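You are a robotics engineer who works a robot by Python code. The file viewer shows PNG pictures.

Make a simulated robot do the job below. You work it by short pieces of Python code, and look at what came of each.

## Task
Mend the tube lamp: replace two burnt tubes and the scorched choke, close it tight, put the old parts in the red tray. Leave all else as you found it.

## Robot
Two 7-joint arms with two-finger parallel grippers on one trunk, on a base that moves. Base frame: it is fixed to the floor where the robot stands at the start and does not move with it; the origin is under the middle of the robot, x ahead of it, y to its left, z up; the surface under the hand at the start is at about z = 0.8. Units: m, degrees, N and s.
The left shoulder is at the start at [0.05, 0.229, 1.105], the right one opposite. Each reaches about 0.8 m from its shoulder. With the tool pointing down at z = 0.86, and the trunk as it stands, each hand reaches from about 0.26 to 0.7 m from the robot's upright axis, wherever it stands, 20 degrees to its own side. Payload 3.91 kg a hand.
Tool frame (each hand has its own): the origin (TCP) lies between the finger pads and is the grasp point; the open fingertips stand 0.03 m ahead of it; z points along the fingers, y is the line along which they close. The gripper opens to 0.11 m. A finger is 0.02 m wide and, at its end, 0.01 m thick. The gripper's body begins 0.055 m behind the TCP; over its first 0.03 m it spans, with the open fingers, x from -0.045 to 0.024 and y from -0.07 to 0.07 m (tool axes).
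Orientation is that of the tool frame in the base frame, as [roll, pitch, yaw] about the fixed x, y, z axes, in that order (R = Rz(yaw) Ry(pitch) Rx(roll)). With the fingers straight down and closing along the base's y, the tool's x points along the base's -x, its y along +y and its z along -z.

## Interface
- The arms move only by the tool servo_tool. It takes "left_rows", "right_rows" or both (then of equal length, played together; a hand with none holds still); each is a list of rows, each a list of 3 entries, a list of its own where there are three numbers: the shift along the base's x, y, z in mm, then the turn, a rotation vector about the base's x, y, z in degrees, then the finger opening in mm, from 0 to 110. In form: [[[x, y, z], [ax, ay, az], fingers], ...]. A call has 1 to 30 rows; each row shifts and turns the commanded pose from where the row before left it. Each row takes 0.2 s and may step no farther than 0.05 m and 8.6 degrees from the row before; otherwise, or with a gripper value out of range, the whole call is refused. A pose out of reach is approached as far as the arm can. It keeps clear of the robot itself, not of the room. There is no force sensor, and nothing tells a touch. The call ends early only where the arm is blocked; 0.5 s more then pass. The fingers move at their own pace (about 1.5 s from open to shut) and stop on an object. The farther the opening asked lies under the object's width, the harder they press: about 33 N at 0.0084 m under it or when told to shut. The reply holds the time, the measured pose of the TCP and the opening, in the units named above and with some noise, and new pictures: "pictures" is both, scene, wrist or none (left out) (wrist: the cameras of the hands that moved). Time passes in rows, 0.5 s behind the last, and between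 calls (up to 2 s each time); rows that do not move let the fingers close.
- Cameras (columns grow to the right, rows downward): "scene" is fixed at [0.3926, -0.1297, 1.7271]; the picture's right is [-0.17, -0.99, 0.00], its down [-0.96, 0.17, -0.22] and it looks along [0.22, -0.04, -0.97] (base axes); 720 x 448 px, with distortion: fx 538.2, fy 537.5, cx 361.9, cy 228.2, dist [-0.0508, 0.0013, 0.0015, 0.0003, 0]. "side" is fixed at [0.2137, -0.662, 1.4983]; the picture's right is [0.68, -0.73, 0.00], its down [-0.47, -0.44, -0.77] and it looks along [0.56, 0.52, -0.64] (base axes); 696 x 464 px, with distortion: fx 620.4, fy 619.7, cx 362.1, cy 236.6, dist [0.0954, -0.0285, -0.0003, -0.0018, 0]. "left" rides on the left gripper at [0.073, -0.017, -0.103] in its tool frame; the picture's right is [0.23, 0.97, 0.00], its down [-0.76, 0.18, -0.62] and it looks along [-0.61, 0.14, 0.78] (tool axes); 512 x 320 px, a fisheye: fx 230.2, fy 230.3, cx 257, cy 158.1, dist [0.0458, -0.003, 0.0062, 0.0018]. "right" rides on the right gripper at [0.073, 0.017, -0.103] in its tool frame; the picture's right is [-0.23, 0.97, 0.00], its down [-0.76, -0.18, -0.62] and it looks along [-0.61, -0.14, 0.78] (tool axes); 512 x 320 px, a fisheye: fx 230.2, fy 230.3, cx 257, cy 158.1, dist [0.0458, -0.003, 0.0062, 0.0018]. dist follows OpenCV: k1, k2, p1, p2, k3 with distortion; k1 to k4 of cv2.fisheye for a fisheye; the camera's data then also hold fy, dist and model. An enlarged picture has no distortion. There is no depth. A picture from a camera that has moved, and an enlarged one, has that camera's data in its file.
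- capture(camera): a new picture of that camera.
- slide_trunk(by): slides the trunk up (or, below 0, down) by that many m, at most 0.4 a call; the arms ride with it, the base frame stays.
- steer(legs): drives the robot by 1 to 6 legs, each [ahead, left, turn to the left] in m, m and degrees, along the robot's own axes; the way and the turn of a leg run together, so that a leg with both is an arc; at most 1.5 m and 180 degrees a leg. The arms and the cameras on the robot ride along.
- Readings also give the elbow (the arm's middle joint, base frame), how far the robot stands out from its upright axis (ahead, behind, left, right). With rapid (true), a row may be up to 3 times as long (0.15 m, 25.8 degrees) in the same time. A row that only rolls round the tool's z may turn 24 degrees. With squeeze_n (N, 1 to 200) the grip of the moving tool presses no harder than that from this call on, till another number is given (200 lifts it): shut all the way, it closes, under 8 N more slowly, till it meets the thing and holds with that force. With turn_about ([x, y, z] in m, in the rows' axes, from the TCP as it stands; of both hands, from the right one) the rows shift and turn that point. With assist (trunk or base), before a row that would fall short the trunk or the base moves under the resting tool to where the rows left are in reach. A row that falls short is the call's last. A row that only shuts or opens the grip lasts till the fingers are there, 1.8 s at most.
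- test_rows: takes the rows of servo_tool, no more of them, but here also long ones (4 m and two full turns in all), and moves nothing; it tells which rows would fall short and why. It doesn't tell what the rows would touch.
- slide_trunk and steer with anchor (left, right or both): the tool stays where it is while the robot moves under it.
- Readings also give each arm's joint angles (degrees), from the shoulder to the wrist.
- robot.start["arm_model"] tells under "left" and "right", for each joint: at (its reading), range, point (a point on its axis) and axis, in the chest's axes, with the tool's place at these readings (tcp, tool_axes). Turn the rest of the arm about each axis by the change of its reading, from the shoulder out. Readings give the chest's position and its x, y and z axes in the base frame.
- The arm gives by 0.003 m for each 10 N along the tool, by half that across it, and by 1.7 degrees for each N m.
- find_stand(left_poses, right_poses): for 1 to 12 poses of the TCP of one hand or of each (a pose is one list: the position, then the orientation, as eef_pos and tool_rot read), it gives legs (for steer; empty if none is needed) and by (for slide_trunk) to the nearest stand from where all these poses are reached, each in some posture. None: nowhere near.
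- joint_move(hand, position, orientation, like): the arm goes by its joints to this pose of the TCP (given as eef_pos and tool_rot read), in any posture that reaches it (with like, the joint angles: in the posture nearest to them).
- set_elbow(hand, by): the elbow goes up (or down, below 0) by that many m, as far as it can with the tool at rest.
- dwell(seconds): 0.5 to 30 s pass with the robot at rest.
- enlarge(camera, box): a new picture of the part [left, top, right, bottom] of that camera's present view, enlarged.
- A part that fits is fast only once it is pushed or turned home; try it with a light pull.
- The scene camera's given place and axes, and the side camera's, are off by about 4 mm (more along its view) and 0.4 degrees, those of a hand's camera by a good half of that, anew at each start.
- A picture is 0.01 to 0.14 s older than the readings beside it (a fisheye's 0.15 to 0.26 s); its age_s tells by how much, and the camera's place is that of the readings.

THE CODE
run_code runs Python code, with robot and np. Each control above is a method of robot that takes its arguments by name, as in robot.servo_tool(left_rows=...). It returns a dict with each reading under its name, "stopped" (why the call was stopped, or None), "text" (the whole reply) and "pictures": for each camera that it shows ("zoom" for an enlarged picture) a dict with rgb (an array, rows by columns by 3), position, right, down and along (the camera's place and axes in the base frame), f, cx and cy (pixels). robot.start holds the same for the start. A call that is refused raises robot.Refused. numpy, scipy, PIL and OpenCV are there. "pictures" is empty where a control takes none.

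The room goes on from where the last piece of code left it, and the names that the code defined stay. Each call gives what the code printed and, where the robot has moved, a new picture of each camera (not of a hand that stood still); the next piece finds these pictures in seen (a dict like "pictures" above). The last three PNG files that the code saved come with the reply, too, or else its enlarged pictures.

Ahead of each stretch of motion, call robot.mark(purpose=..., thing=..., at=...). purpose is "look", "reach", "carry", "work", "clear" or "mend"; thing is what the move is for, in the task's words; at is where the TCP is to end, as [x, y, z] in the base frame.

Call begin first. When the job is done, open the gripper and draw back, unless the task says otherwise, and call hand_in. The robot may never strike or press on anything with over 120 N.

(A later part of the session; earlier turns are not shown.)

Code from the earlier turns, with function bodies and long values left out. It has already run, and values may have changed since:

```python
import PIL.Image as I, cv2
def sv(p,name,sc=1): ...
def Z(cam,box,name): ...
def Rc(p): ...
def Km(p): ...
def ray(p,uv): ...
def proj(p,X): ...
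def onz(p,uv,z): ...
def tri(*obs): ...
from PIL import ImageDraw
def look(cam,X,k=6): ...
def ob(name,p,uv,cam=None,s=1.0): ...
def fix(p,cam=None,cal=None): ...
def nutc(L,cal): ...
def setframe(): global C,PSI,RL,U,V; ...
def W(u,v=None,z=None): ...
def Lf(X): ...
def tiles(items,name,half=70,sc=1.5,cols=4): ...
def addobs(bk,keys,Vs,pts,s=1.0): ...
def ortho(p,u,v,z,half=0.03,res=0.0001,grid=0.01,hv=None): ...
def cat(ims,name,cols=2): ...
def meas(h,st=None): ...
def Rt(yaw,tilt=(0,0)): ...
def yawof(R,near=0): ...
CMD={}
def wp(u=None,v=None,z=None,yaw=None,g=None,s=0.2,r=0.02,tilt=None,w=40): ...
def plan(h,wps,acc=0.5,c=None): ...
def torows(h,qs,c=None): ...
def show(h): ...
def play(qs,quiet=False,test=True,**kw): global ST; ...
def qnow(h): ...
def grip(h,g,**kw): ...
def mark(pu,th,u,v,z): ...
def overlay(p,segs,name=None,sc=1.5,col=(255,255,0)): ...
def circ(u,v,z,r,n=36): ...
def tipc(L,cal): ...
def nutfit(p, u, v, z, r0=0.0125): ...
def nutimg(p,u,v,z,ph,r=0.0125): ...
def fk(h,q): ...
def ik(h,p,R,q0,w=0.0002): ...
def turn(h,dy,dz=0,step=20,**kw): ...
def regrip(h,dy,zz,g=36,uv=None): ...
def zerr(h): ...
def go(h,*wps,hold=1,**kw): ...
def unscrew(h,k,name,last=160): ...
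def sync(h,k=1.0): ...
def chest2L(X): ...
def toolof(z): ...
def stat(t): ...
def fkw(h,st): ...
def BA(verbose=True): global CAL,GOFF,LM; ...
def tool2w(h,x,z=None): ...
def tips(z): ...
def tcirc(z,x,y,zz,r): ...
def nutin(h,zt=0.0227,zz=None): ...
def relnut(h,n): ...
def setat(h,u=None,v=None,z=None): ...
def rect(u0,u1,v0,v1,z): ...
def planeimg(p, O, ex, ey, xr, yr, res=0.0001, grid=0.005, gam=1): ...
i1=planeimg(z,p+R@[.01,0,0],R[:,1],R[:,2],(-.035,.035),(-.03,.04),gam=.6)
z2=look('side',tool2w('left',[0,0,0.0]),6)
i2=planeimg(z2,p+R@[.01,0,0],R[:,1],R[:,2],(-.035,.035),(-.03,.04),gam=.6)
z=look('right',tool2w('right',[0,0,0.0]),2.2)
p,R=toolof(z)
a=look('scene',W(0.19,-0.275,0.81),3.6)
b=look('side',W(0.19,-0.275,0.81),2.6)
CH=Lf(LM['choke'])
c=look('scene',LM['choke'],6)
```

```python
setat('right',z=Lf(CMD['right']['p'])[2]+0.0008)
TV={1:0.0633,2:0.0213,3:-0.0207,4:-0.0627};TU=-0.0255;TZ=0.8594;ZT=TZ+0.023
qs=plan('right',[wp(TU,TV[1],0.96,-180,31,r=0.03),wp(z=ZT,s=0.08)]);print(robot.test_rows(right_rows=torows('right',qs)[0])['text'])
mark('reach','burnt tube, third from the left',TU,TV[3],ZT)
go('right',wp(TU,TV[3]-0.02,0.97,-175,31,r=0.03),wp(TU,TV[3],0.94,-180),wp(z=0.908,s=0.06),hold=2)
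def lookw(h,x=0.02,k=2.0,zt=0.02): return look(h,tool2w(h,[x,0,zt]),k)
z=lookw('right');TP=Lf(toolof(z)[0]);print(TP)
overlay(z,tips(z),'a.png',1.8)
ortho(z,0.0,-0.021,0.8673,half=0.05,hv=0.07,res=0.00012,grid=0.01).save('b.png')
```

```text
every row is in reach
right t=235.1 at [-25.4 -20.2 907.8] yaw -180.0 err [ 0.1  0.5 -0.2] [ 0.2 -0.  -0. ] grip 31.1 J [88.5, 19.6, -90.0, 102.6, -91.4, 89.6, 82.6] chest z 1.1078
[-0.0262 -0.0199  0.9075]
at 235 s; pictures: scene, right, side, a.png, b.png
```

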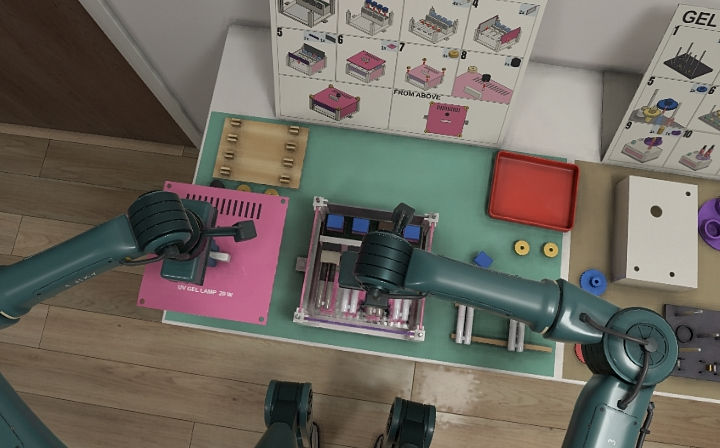

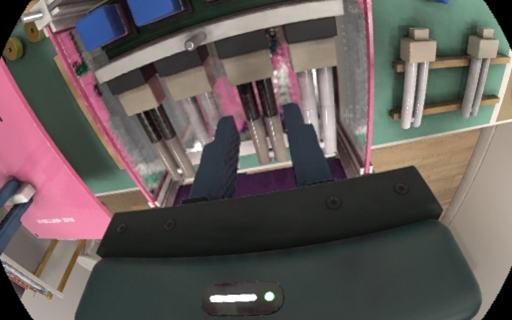

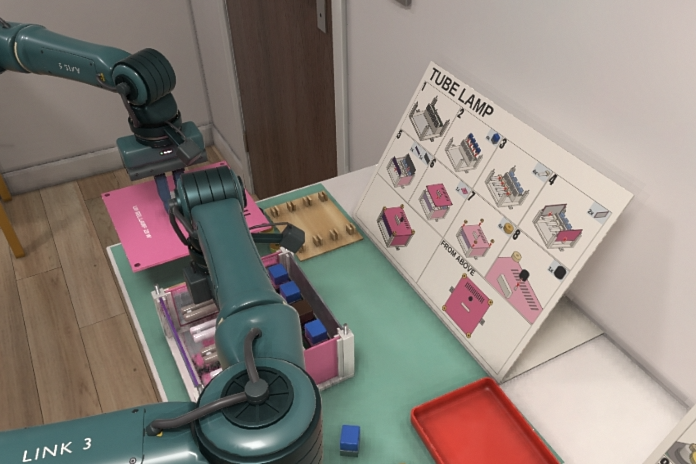

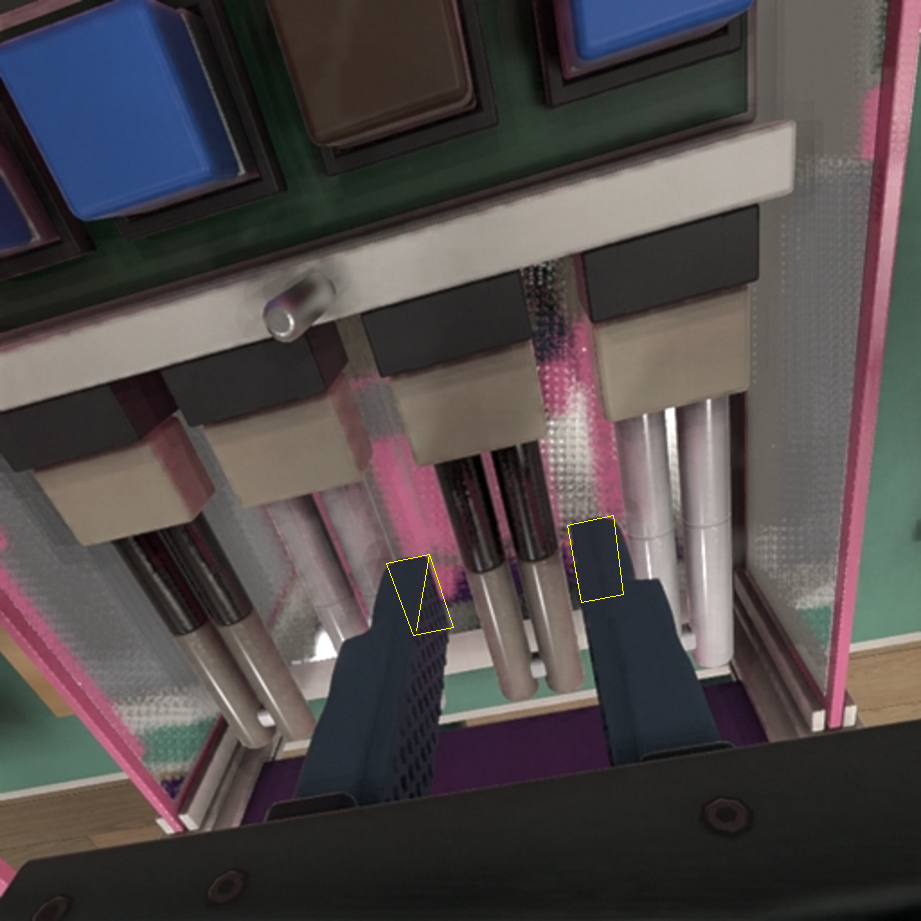

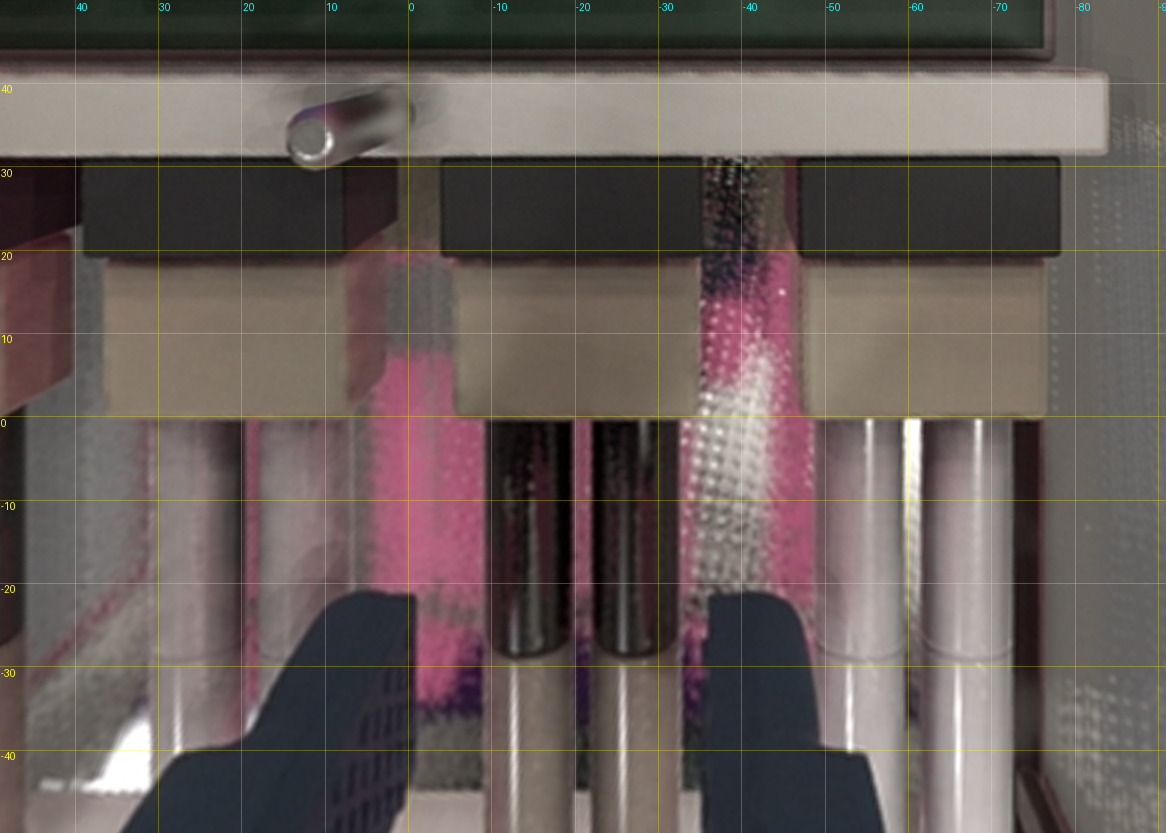

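```python
setat('right',TU-0.0005,TV[3]+0.0003,0.908)
go('right',wp(TU,TV[3],ZT,s=0.04))
grip('right',0,squeeze_n=24)
REF3a=lookw('right',0.025,2.4);print(Lf(toolof(REF3a)[0]))
mark('work','burnt tube, third from the left',TU-0.0135,TV[3],ZT)
go('right',wp(u=TU-0.0135,s=0.015),hold=2)
REF3=lookw('right',0.025,2.4);print(Lf(toolof(REF3)[0]))
cat([ortho(p,0.005,-0.021,0.8673,half=0.04,hv=0.07,res=0.00014,grid=0.01) for p in(REF3a,REF3)],'a.png',1)
```

```text
right t=236.5 at [-25.2 -22.6 883. ] yaw -180.0 err [ 0.3 -1.9  0.6] [ 0.2 -0.  -0. ] grip 31.1 J [86.1, 19.8, -91.9, 102.5, -94.1, 87.5, 82.4] chest z 1.1078
right t=237.6 at [-26.1 -22.8 883.3] yaw -179.9 err [-0.6 -2.1  0.9] [0.2 0.  0.1] grip 24.4 J [86.1, 19.7, -91.9, 102.4, -94.1, 87.4, 82.4] chest z 1.1078
[-0.0258 -0.021   0.8828]
right t=239.5 at [-39.4 -21.2 882.5] yaw -180.0 err [-0.4 -0.5  0.1] [-0.1  0.1 -0. ] grip 24.4 J [86.2, 19.8, -92.1, 105.0, -94.3, 87.9, 85.0] chest z 1.1078
[-0.0395 -0.0206  0.8837]
at 240 s; pictures: scene, right, side, a.png
```

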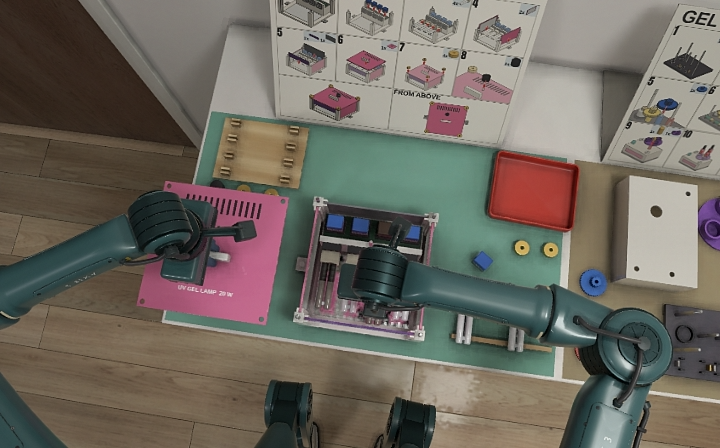

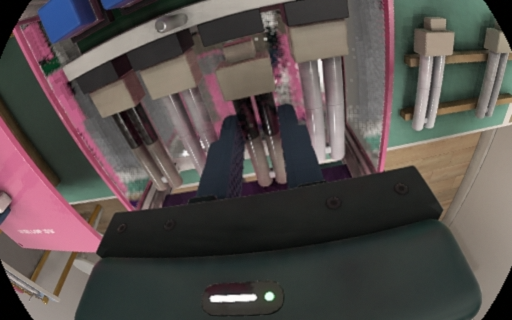

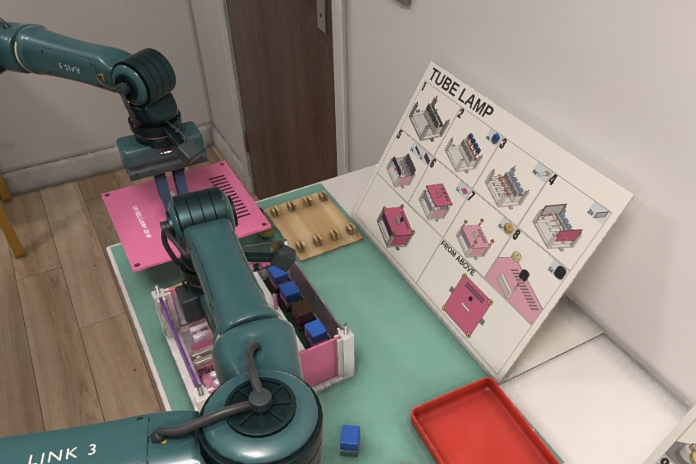

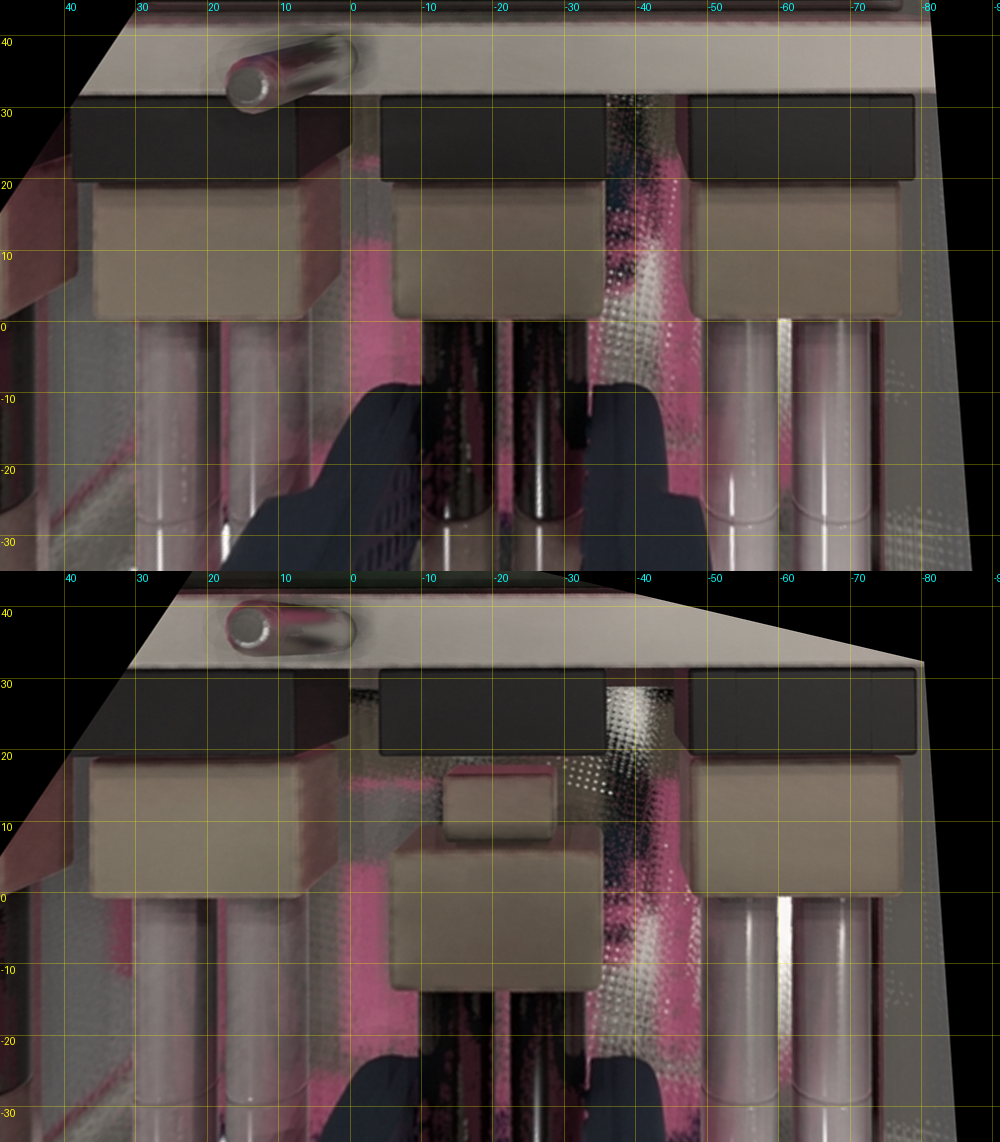

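```python
def toolimg(z,zt,xr=(-0.055,0.075),yr=(-0.03,0.03),res=0.0001,grid=0.01,gam=1):
    p,R=toolof(z);return planeimg(z,p+R@[0,0,zt],-R[:,0],R[:,1],(-xr[1],-xr[0]),yr,res,grid,gam)
REF3b=look('right',tool2w('right',[0.045,0,0.015]),4.5);REF3c=look('right',tool2w('right',[-0.035,0,0.023]),6)
mark('carry','burnt tube to the red tray',0.1845,-0.312,0.834)
go('right',wp(z=0.955,s=0.08,r=0.008),wp(0.16,-0.29,0.945,-182.7,r=0.04),wp(0.1845,-0.312,0.885,r=0.015),wp(z=0.843,s=0.06),hold=1)
z=lookw('right',0.01,2.0);print(Lf(toolof(z)[0]));sv(z,'a.png',1.6)
ortho(z,0.19,-0.29,0.812,half=0.075,hv=0.07,res=0.0002).save('b.png')
a=look('scene',W(0.02,-0.021,0.86),6);b=look('side',W(0.02,-0.021,0.86),6);cat([I.fromarray(a['rgb']),I.fromarray(b['rgb'])],'c.png');SOCKa,SOCKb=a,b
```

```text
right t=244.0 at [ 184.3 -313.4  843.1] yaw -182.8 err [-0.2 -1.4  0.1] [-0.1 -0.1 -0.1] grip 24.4 J [81.7, 30.9, -87.9, 46.6, -93.9, 83.4, 18.2] chest z 1.1078
[ 0.1823 -0.3137  0.8427]
at 244 s; pictures: scene, right, side, a.png, b.png, c.png
```

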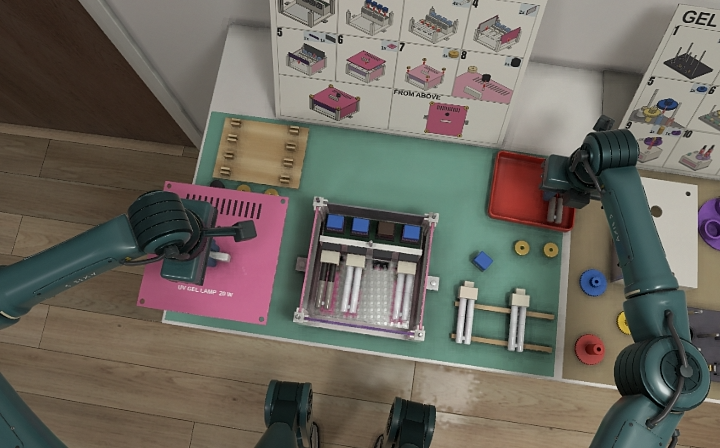

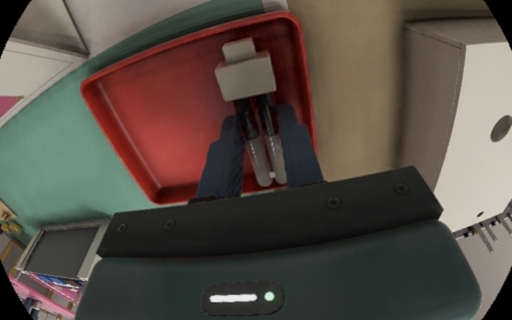

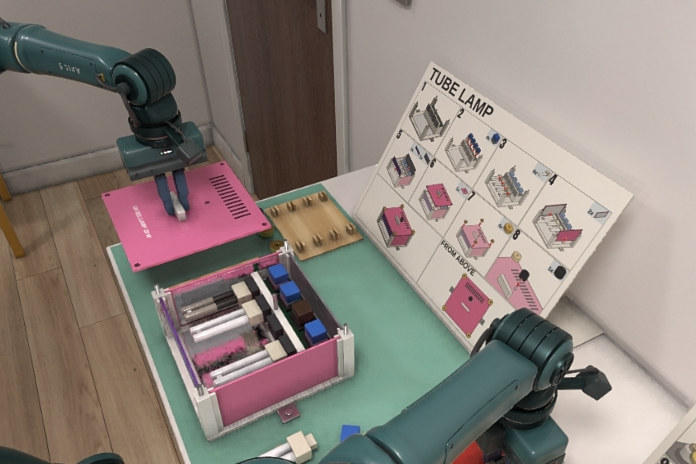

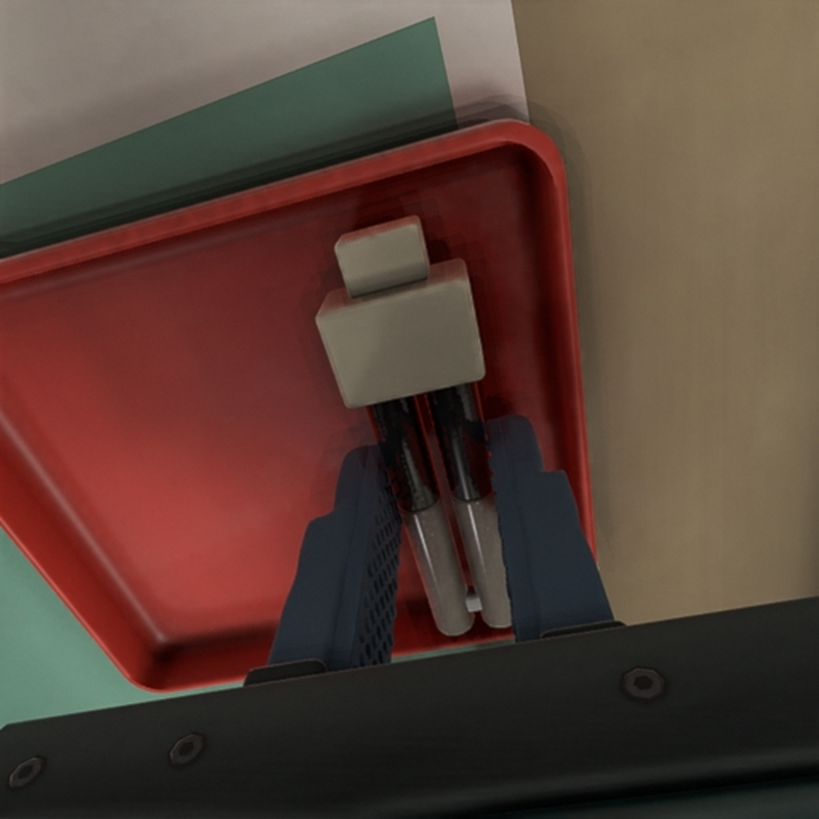

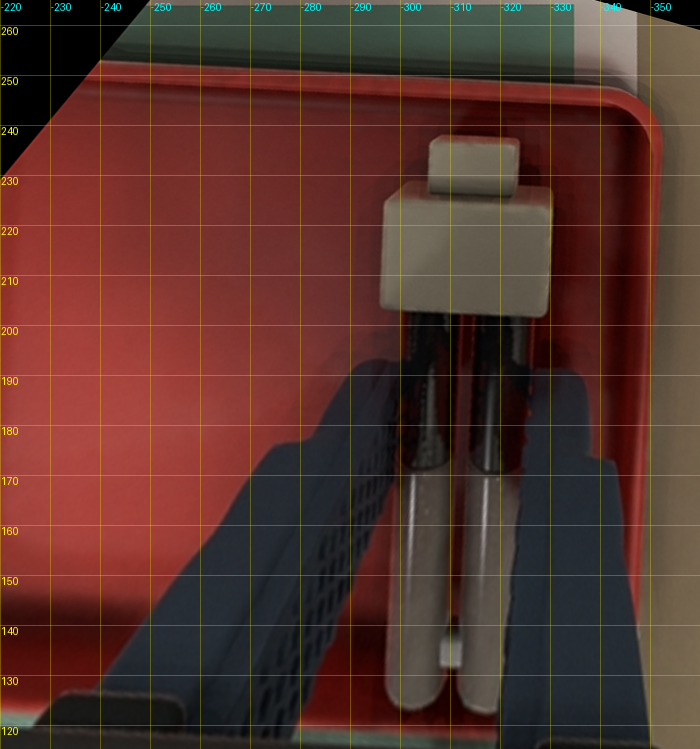

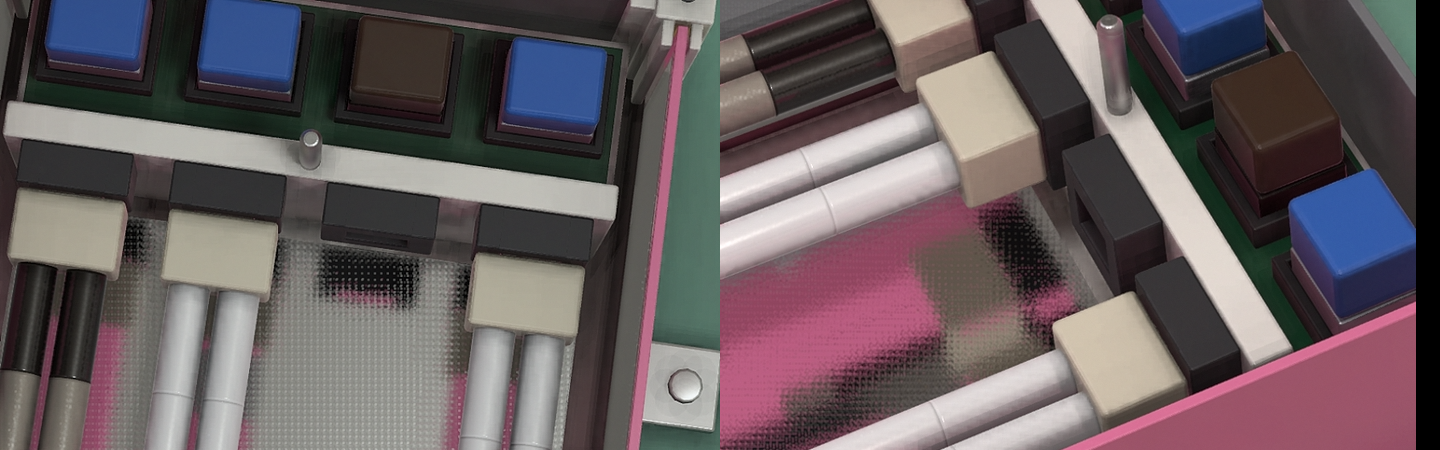

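```python
go('right',wp(0.1862,-0.311,0.8338,s=0.03))
mark('clear','burnt tube in the red tray',0.186,-0.311,0.88)
grip('right',33)
T2=Lf(LM['t2']);T1=Lf(LM['t1']);SU=-0.0112-0.0355;SZ_=0.8167
mark('reach','spare tube',SU,T2[1],SZ_+0.023)
go('right',wp(z=0.895,s=0.12,r=0.015),wp(SU,T2[1],0.895,-180,36,r=0.02),wp(z=0.864,s=0.06),hold=2)
z=lookw('right',0.01,2.2,0.04);print(Lf(toolof(z)[0]))
cat([ortho(z,-0.04,T2[1],zz,half=0.06,hv=0.03,res=0.00012) for zz in(0.8247,0.8167)],'a.png')
cat([planeimg(p,W(0.020,-0.021,0.8594),-V,np.array([0,0,-1.]),(-.025,.025),(-.02,.02),res=0.00008,gam=0.5) for p in(SOCKa,SOCKb)],'b.png')
```

```text
right t=245.1 at [ 185.2 -312.8  834.8] yaw -182.8 err [-1.  -1.8  1. ] [-0.  -0.3 -0.1] grip 24.4 J [80.9, 30.1, -87.9, 45.3, -94.0, 82.5, 17.6] chest z 1.1079
right t=245.7 at [ 184.4 -312.3  834. ] yaw -182.8 err [-1.8 -1.3  0.2] [-0.1  0.1 -0.1] grip 33.6 J [80.9, 29.5, -87.9, 44.3, -93.9, 82.7, 17.1] chest z 1.1078
right t=249.0 at [ -45.7 -261.7  863.1] yaw -180.2 err [ 1.  -0.1 -0.9] [-0.3  0.2 -0.2] grip 35.3 J [83.6, 63.1, -92.3, 119.3, -96.5, 84.8, 56.3] chest z 1.1027
[-0.0465 -0.2607  0.864 ]
at 249 s; pictures: scene, right, side, a.png, b.png
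```

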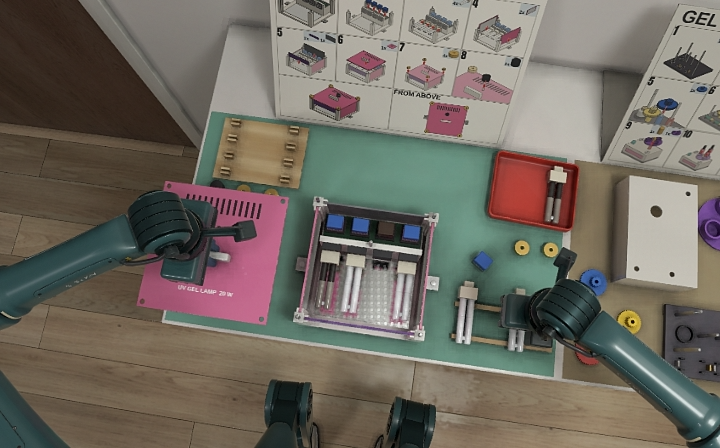

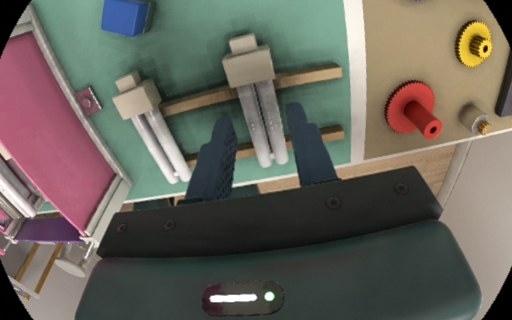

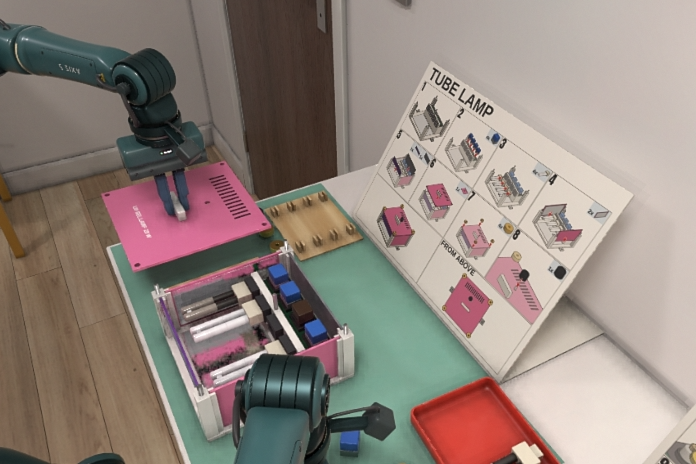

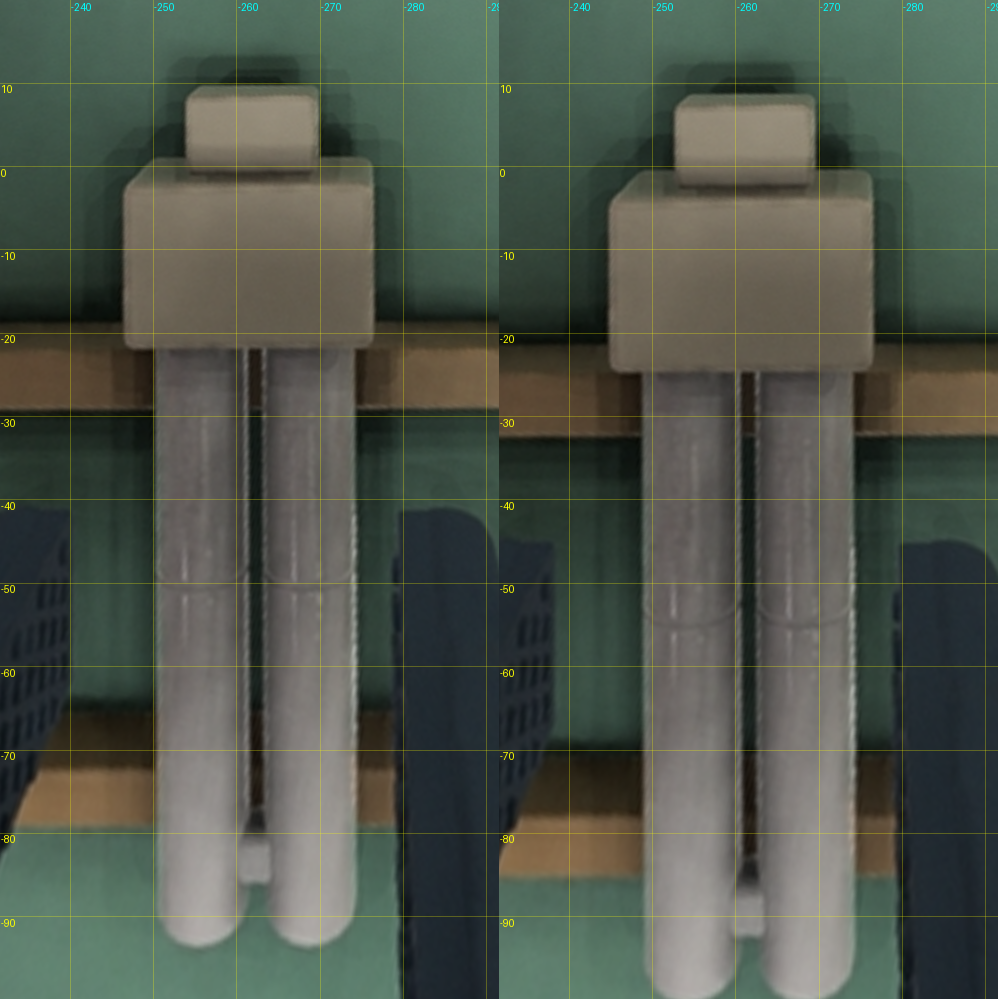

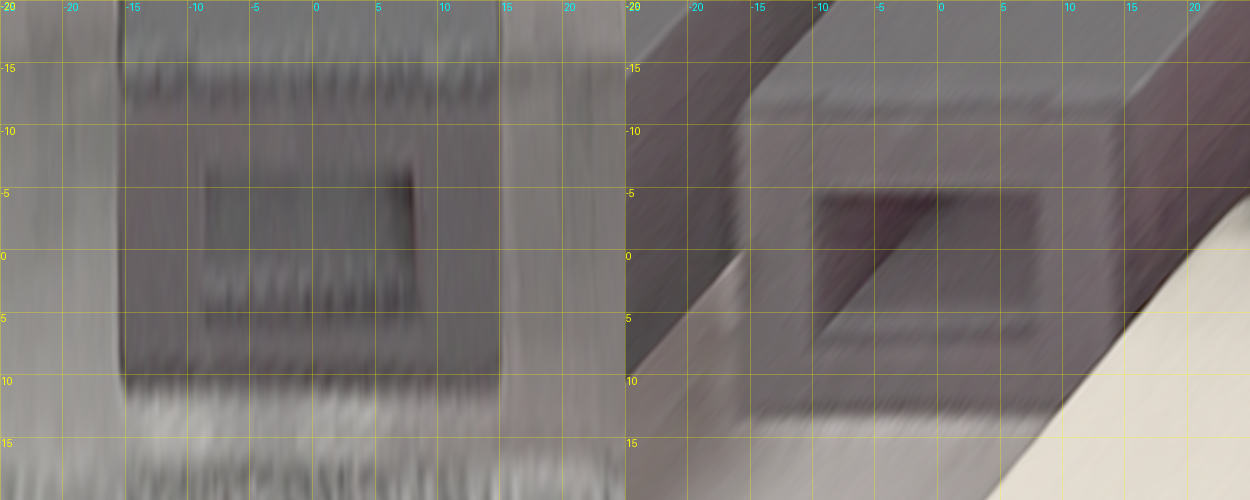

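```python
setat('right',-0.0462,-0.2609,0.8638)
go('right',wp(-0.0473,-0.2615,0.8408,s=0.04))
grip('right',0,squeeze_n=24)
mark('carry','new tube to the third socket',TU-0.0145,TV[3],ZT)
go('right',wp(z=0.94,s=0.12,r=0.02),wp(TU-0.0145,-0.13,0.958,r=0.02),wp(TU-0.0145,TV[3],0.955,r=0.012),wp(z=0.915,s=0.06),hold=2)
NEW3b=look('right',tool2w('right',[0.045,0,0.015]),4.5);NEW3c=look('right',tool2w('right',[-0.035,0,0.023]),6)
cat([toolimg(p,0.016,xr=(0.015,0.065),yr=(-0.022,0.022),res=0.00007,grid=0.005) for p in(REF3b,NEW3b)],'a.png',2)
cat([toolimg(p,0.024,xr=(-0.06,-0.02),yr=(-0.022,0.022),res=0.00007,grid=0.005) for p in(REF3c,NEW3c)],'b.png',2)
z=lookw('right',0.025,2.4);print(Lf(toolof(z)[0]));ortho(z,0.005,-0.021,0.8673,half=0.04,hv=0.07,res=0.00014,grid=0.01).save('c.png')
```

```text
right t=250.3 at [ -48.5 -264.2  841.7] yaw -180.3 err [-1.2 -2.7  0.9] [-0.3  0.2 -0.3] grip 35.3 J [80.8, 63.4, -93.6, 119.2, -99.5, 82.1, 56.3] chest z 1.1027
right t=251.5 at [ -49.5 -263.2  842. ] yaw -180.1 err [-2.2 -1.7  1.2] [ 0.2  0.2 -0.1] grip 24.0 J [80.7, 63.5, -93.4, 119.1, -99.1, 81.8, 56.1] chest z 1.1027
right t=255.2 at [-38.9 -23.8 915. ] yaw -180.3 err [ 1.1 -3.1  0. ] [ 0.1 -0.1 -0.3] grip 24.0 J [90.6, 20.4, -90.4, 105.9, -89.6, 89.7, 85.2] chest z 1.1026
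[-0.0406 -0.0228  0.9147]
at 255 s; pictures: scene, right, side, a.png, b.png, c.png
```

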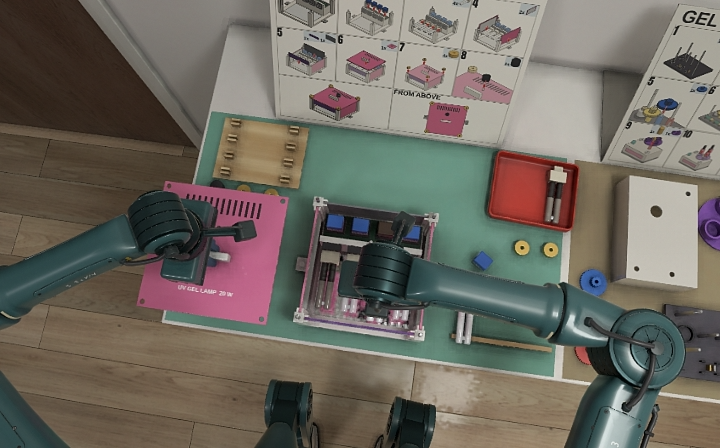

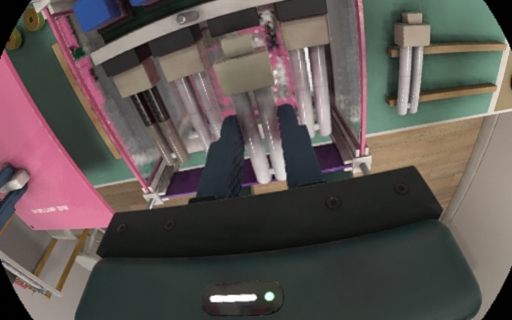

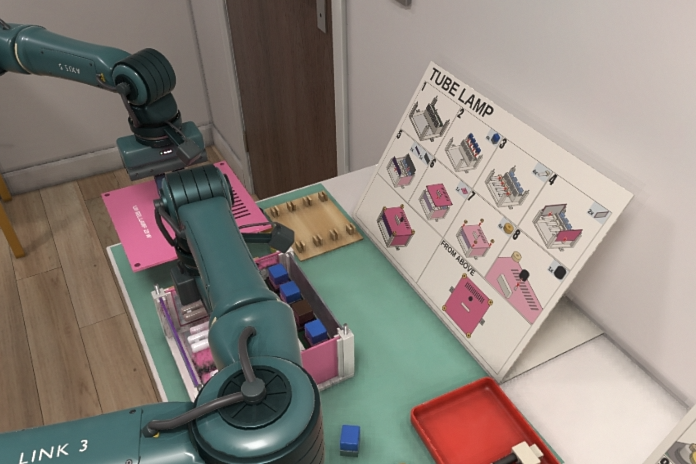

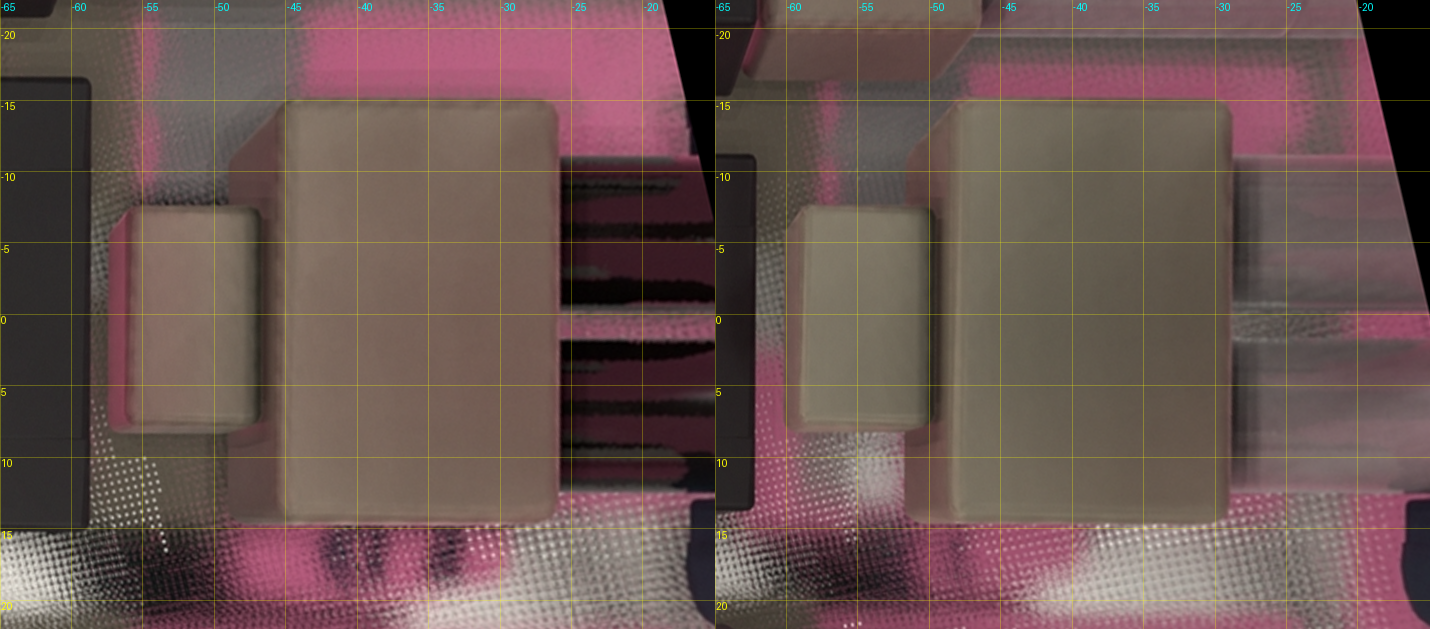

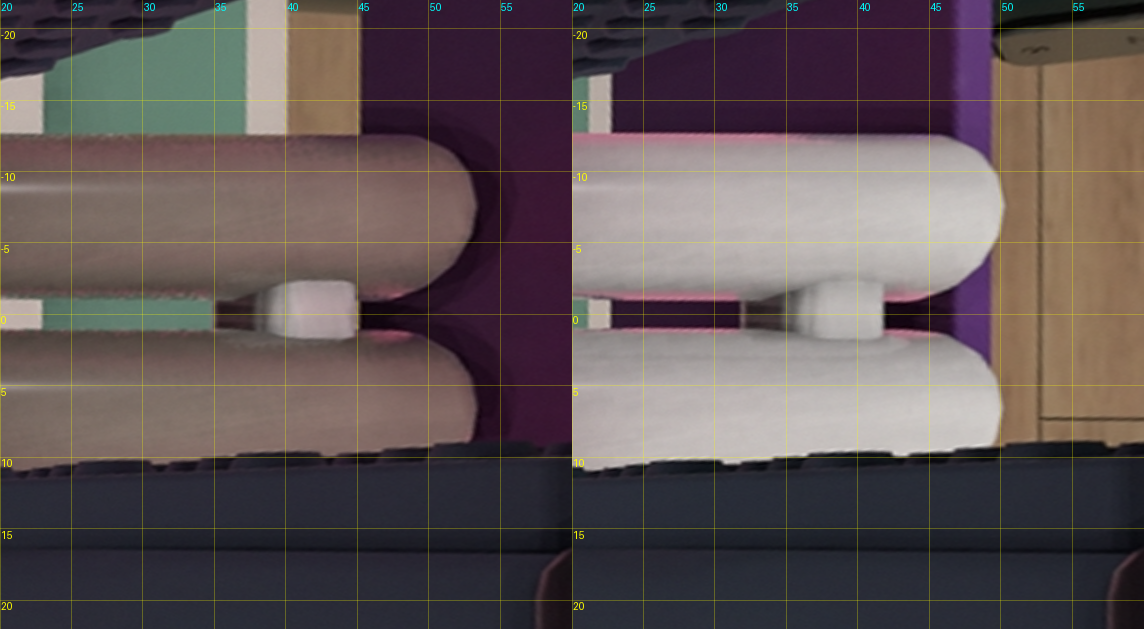

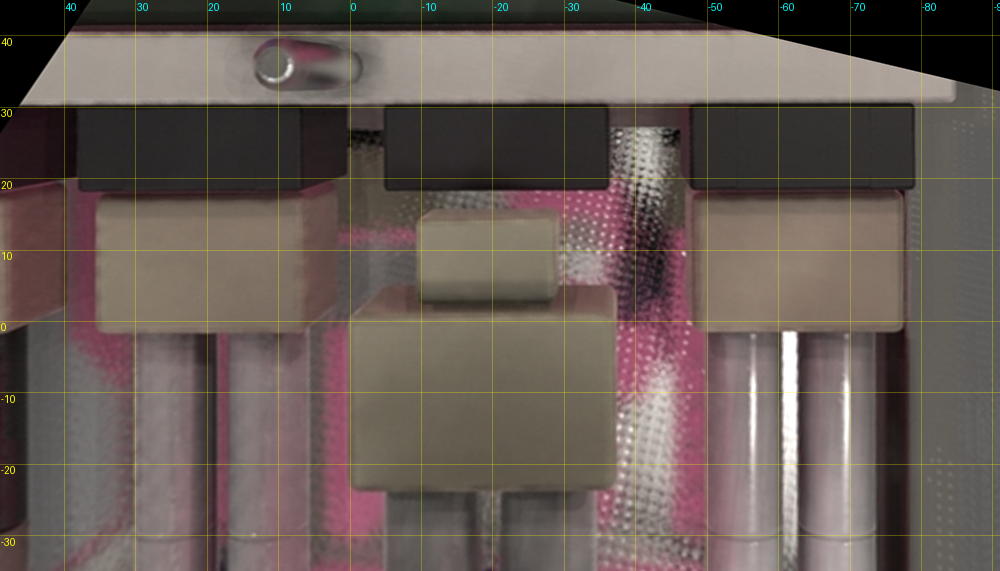

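```python
from scipy.ndimage import gaussian_filter1d
def edge(p,z,axis,pos,span,win=0.002,res=0.00004):
    a=np.arange(pos-win-0.0005,pos+win+0.0005,res);b=np.linspace(*span,60);A,B=np.meshgrid(a,b)
    X=np.stack([A.ravel(),B.ravel(),np.full(A.size,z)] if axis=='u' else [B.ravel(),A.ravel(),np.full(A.size,z)],1)
    uv=proj(fix(p),W(X)).astype(np.float32).reshape(*A.shape,2)
    pr=cv2.remap(p['rgb'].astype(np.float32),uv[...,0],uv[...,1],cv2.INTER_LINEAR).mean(0)
    g=np.linalg.norm(gaussian_filter1d(pr,3,axis=0,order=1),axis=1);g[np.abs(a-pos)>win]=0
    return a[np.argmax(g)]
def lamppose(p,ks,verbose=True):
    # tool position in lamp coordinates from the outer side edges and near edges of two seated bases ks=(left one,right one)
    zb=0.8673;L=edge(p,zb,'v',TV[ks[0]]+0.015,(0.003,0.016));Rr=edge(p,zb,'v',TV[ks[1]]-0.015,(0.003,0.016))
    n0=edge(p,zb,'u',0,(TV[ks[0]]-.011,TV[ks[0]]+.011),0.003);n1=edge(p,zb,'u',0,(TV[ks[1]]-.011,TV[ks[1]]+.011),0.003)
    c=Lf(fix(p)['position']);t=Lf(toolof(p)[0]);s=(TV[ks[0]]-TV[ks[1]]+0.030)/(L-Rr)
    cv_=(TV[ks[0]]+TV[ks[1]])/2-s*((L+Rr)/2-c[1]);cu=0-s*((n0+n1)/2-c[0]);cz=zb+s*(c[2]-zb)
    out=t+np.array([cu,cv_,cz])-c;yw=yawof(toolof(p)[1],-180)+np.degrees((n0-n1)/(TV[ks[0]]-TV[ks[1]]))
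    if verbose: print('edges',np.round(np.array([L,Rr,n0,n1])*1000,2),'tool',(out*1000).round(2),'yaw %.2f'%yw,'reading',(t*1000).round(1))
    return out
A3=lamppose(REF3a,(2,4));B3=lamppose(REF3,(2,4));N=lamppose(z,(2,4))
tg=np.array([B3[0]-0.003,A3[1],A3[2]]);q=qnow('right')[:3]+tg-N;print(tg,q)
go('right',wp(q[0],q[1],q[2]+0.015,s=0.04,r=0.004),wp(z=q[2],s=0.03),hold=2)
z=lookw('right',0.025,2.4);N=lamppose(z,(2,4))
cat([ortho(p,0.005,-0.021,0.8673,half=0.04,hv=0.07,res=0.00014,grid=0.01) for p in(REF3,z)],'a.png',1)
```

```text
edges [ 36.   -76.48   0.18   0.26] tool [-25.34 -21.67 884.42] yaw -180.09 reading [-25.8 -21.  882.8]
edges [ 36.48 -77.48  -0.82  -0.7 ] tool [-38.75 -20.81 883.79] yaw -180.15 reading [-39.5 -20.6 883.7]
edges [ 35.6  -77.48  -1.62  -1.46] tool [-38.82 -22.73 915.91] yaw -180.27 reading [-40.6 -22.8 914.7]
[-0.0418 -0.0217  0.8844] [-0.0429 -0.0196  0.8835]
right t=257.1 at [-43.6 -20.9 883. ] yaw -180.3 err [-0.7 -1.2 -0.5] [ 0.1 -0.1 -0.3] grip 24.0 J [87.6, 20.1, -92.9, 106.3, -93.3, 87.1, 86.1] chest z 1.1026
edges [ 37.24 -76.52   0.3    0.22] tool [-43.49 -21.1  884.6 ] yaw -180.24 reading [-43.3 -20.  884.4]
at 257 s; pictures: scene, right, side, a.png
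```

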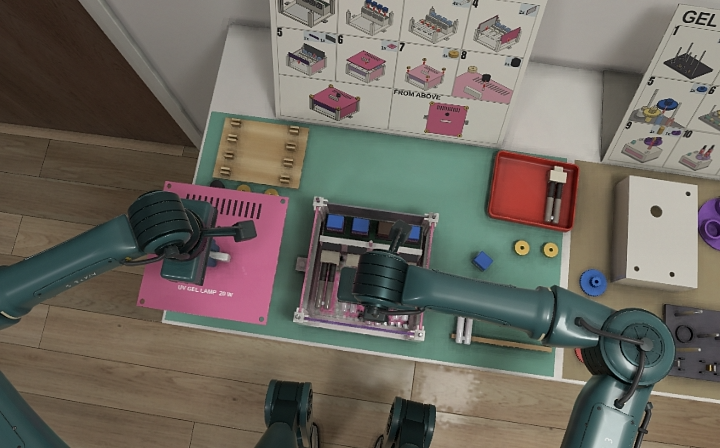

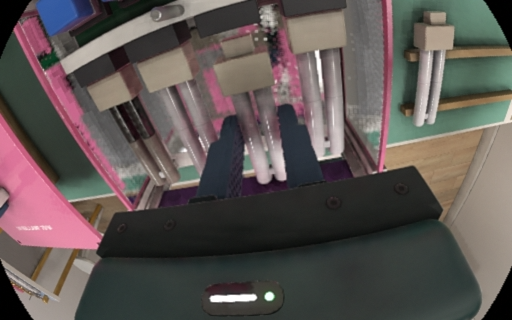

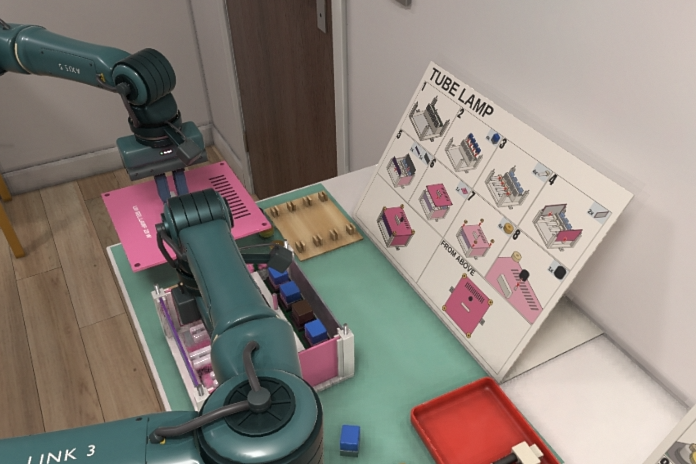

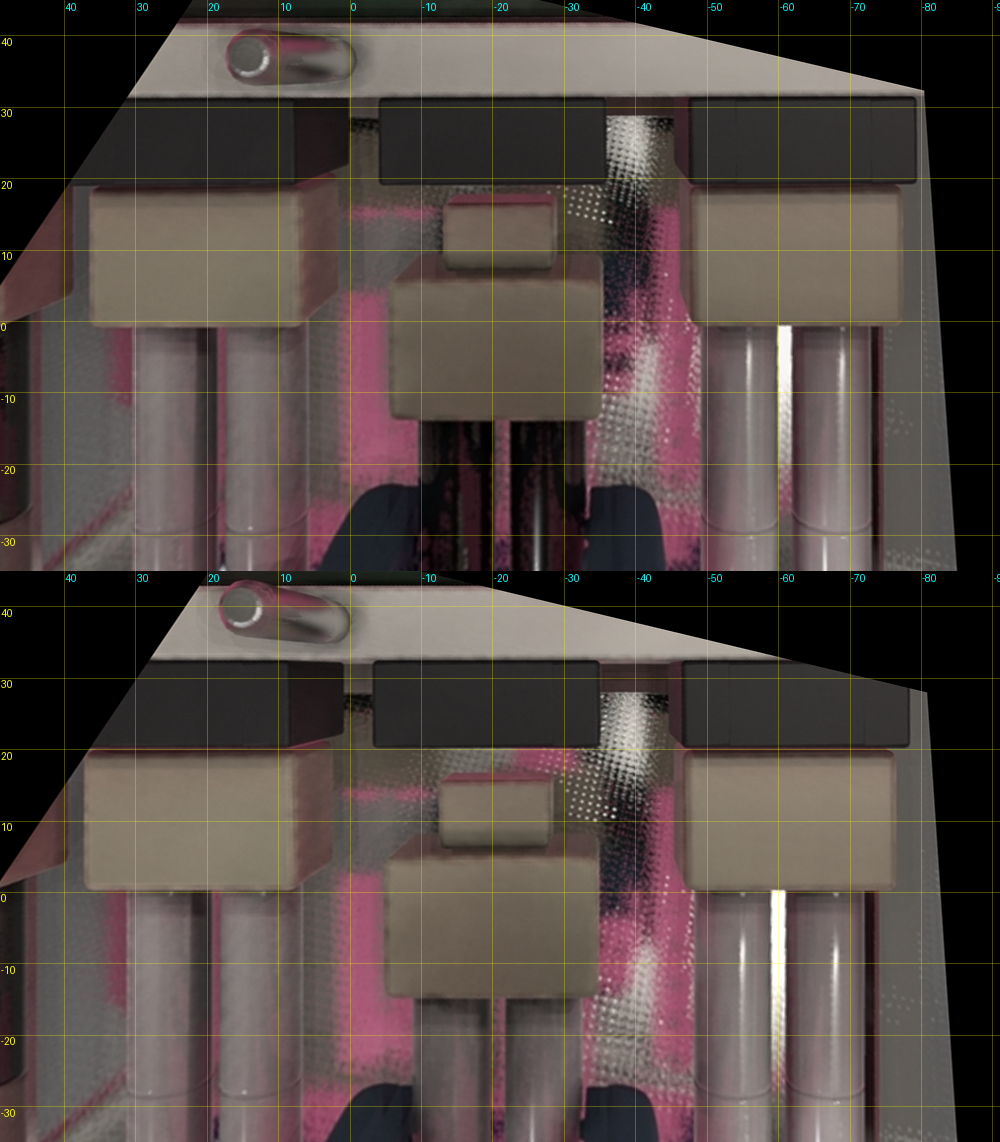

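```python
setat('right',*N)
mark('work','new tube in the third socket',-0.0283,-0.0212,0.8841)
go('right',wp(-0.040,-0.0212,0.8841,s=0.015,r=0.002),wp(u=-0.0283+0.003,s=0.012),hold=2)
z=lookw('right',0.025,2.4);N=lamppose(z,(2,4))
cat([ortho(p,0.005,-0.021,0.8673,half=0.04,hv=0.07,res=0.00014,grid=0.01) for p in(REF3a,z)],'a.png',1)
```

```text
right t=259.4 at [-29.5 -21.9 881.6] yaw -180.2 err [-4.2 -0.7 -2.5] [-0.1  0.1 -0.2] grip 24.0 J [87.5, 19.6, -92.7, 102.8, -92.8, 87.0, 82.9] chest z 1.1022
edges [ 36.52 -76.16  -1.5   -1.58] tool [-28.3  -21.51 884.5 ] yaw -180.15 reading [-30.4 -20.4 883.1]
at 259 s; pictures: scene, right, side, a.png
```

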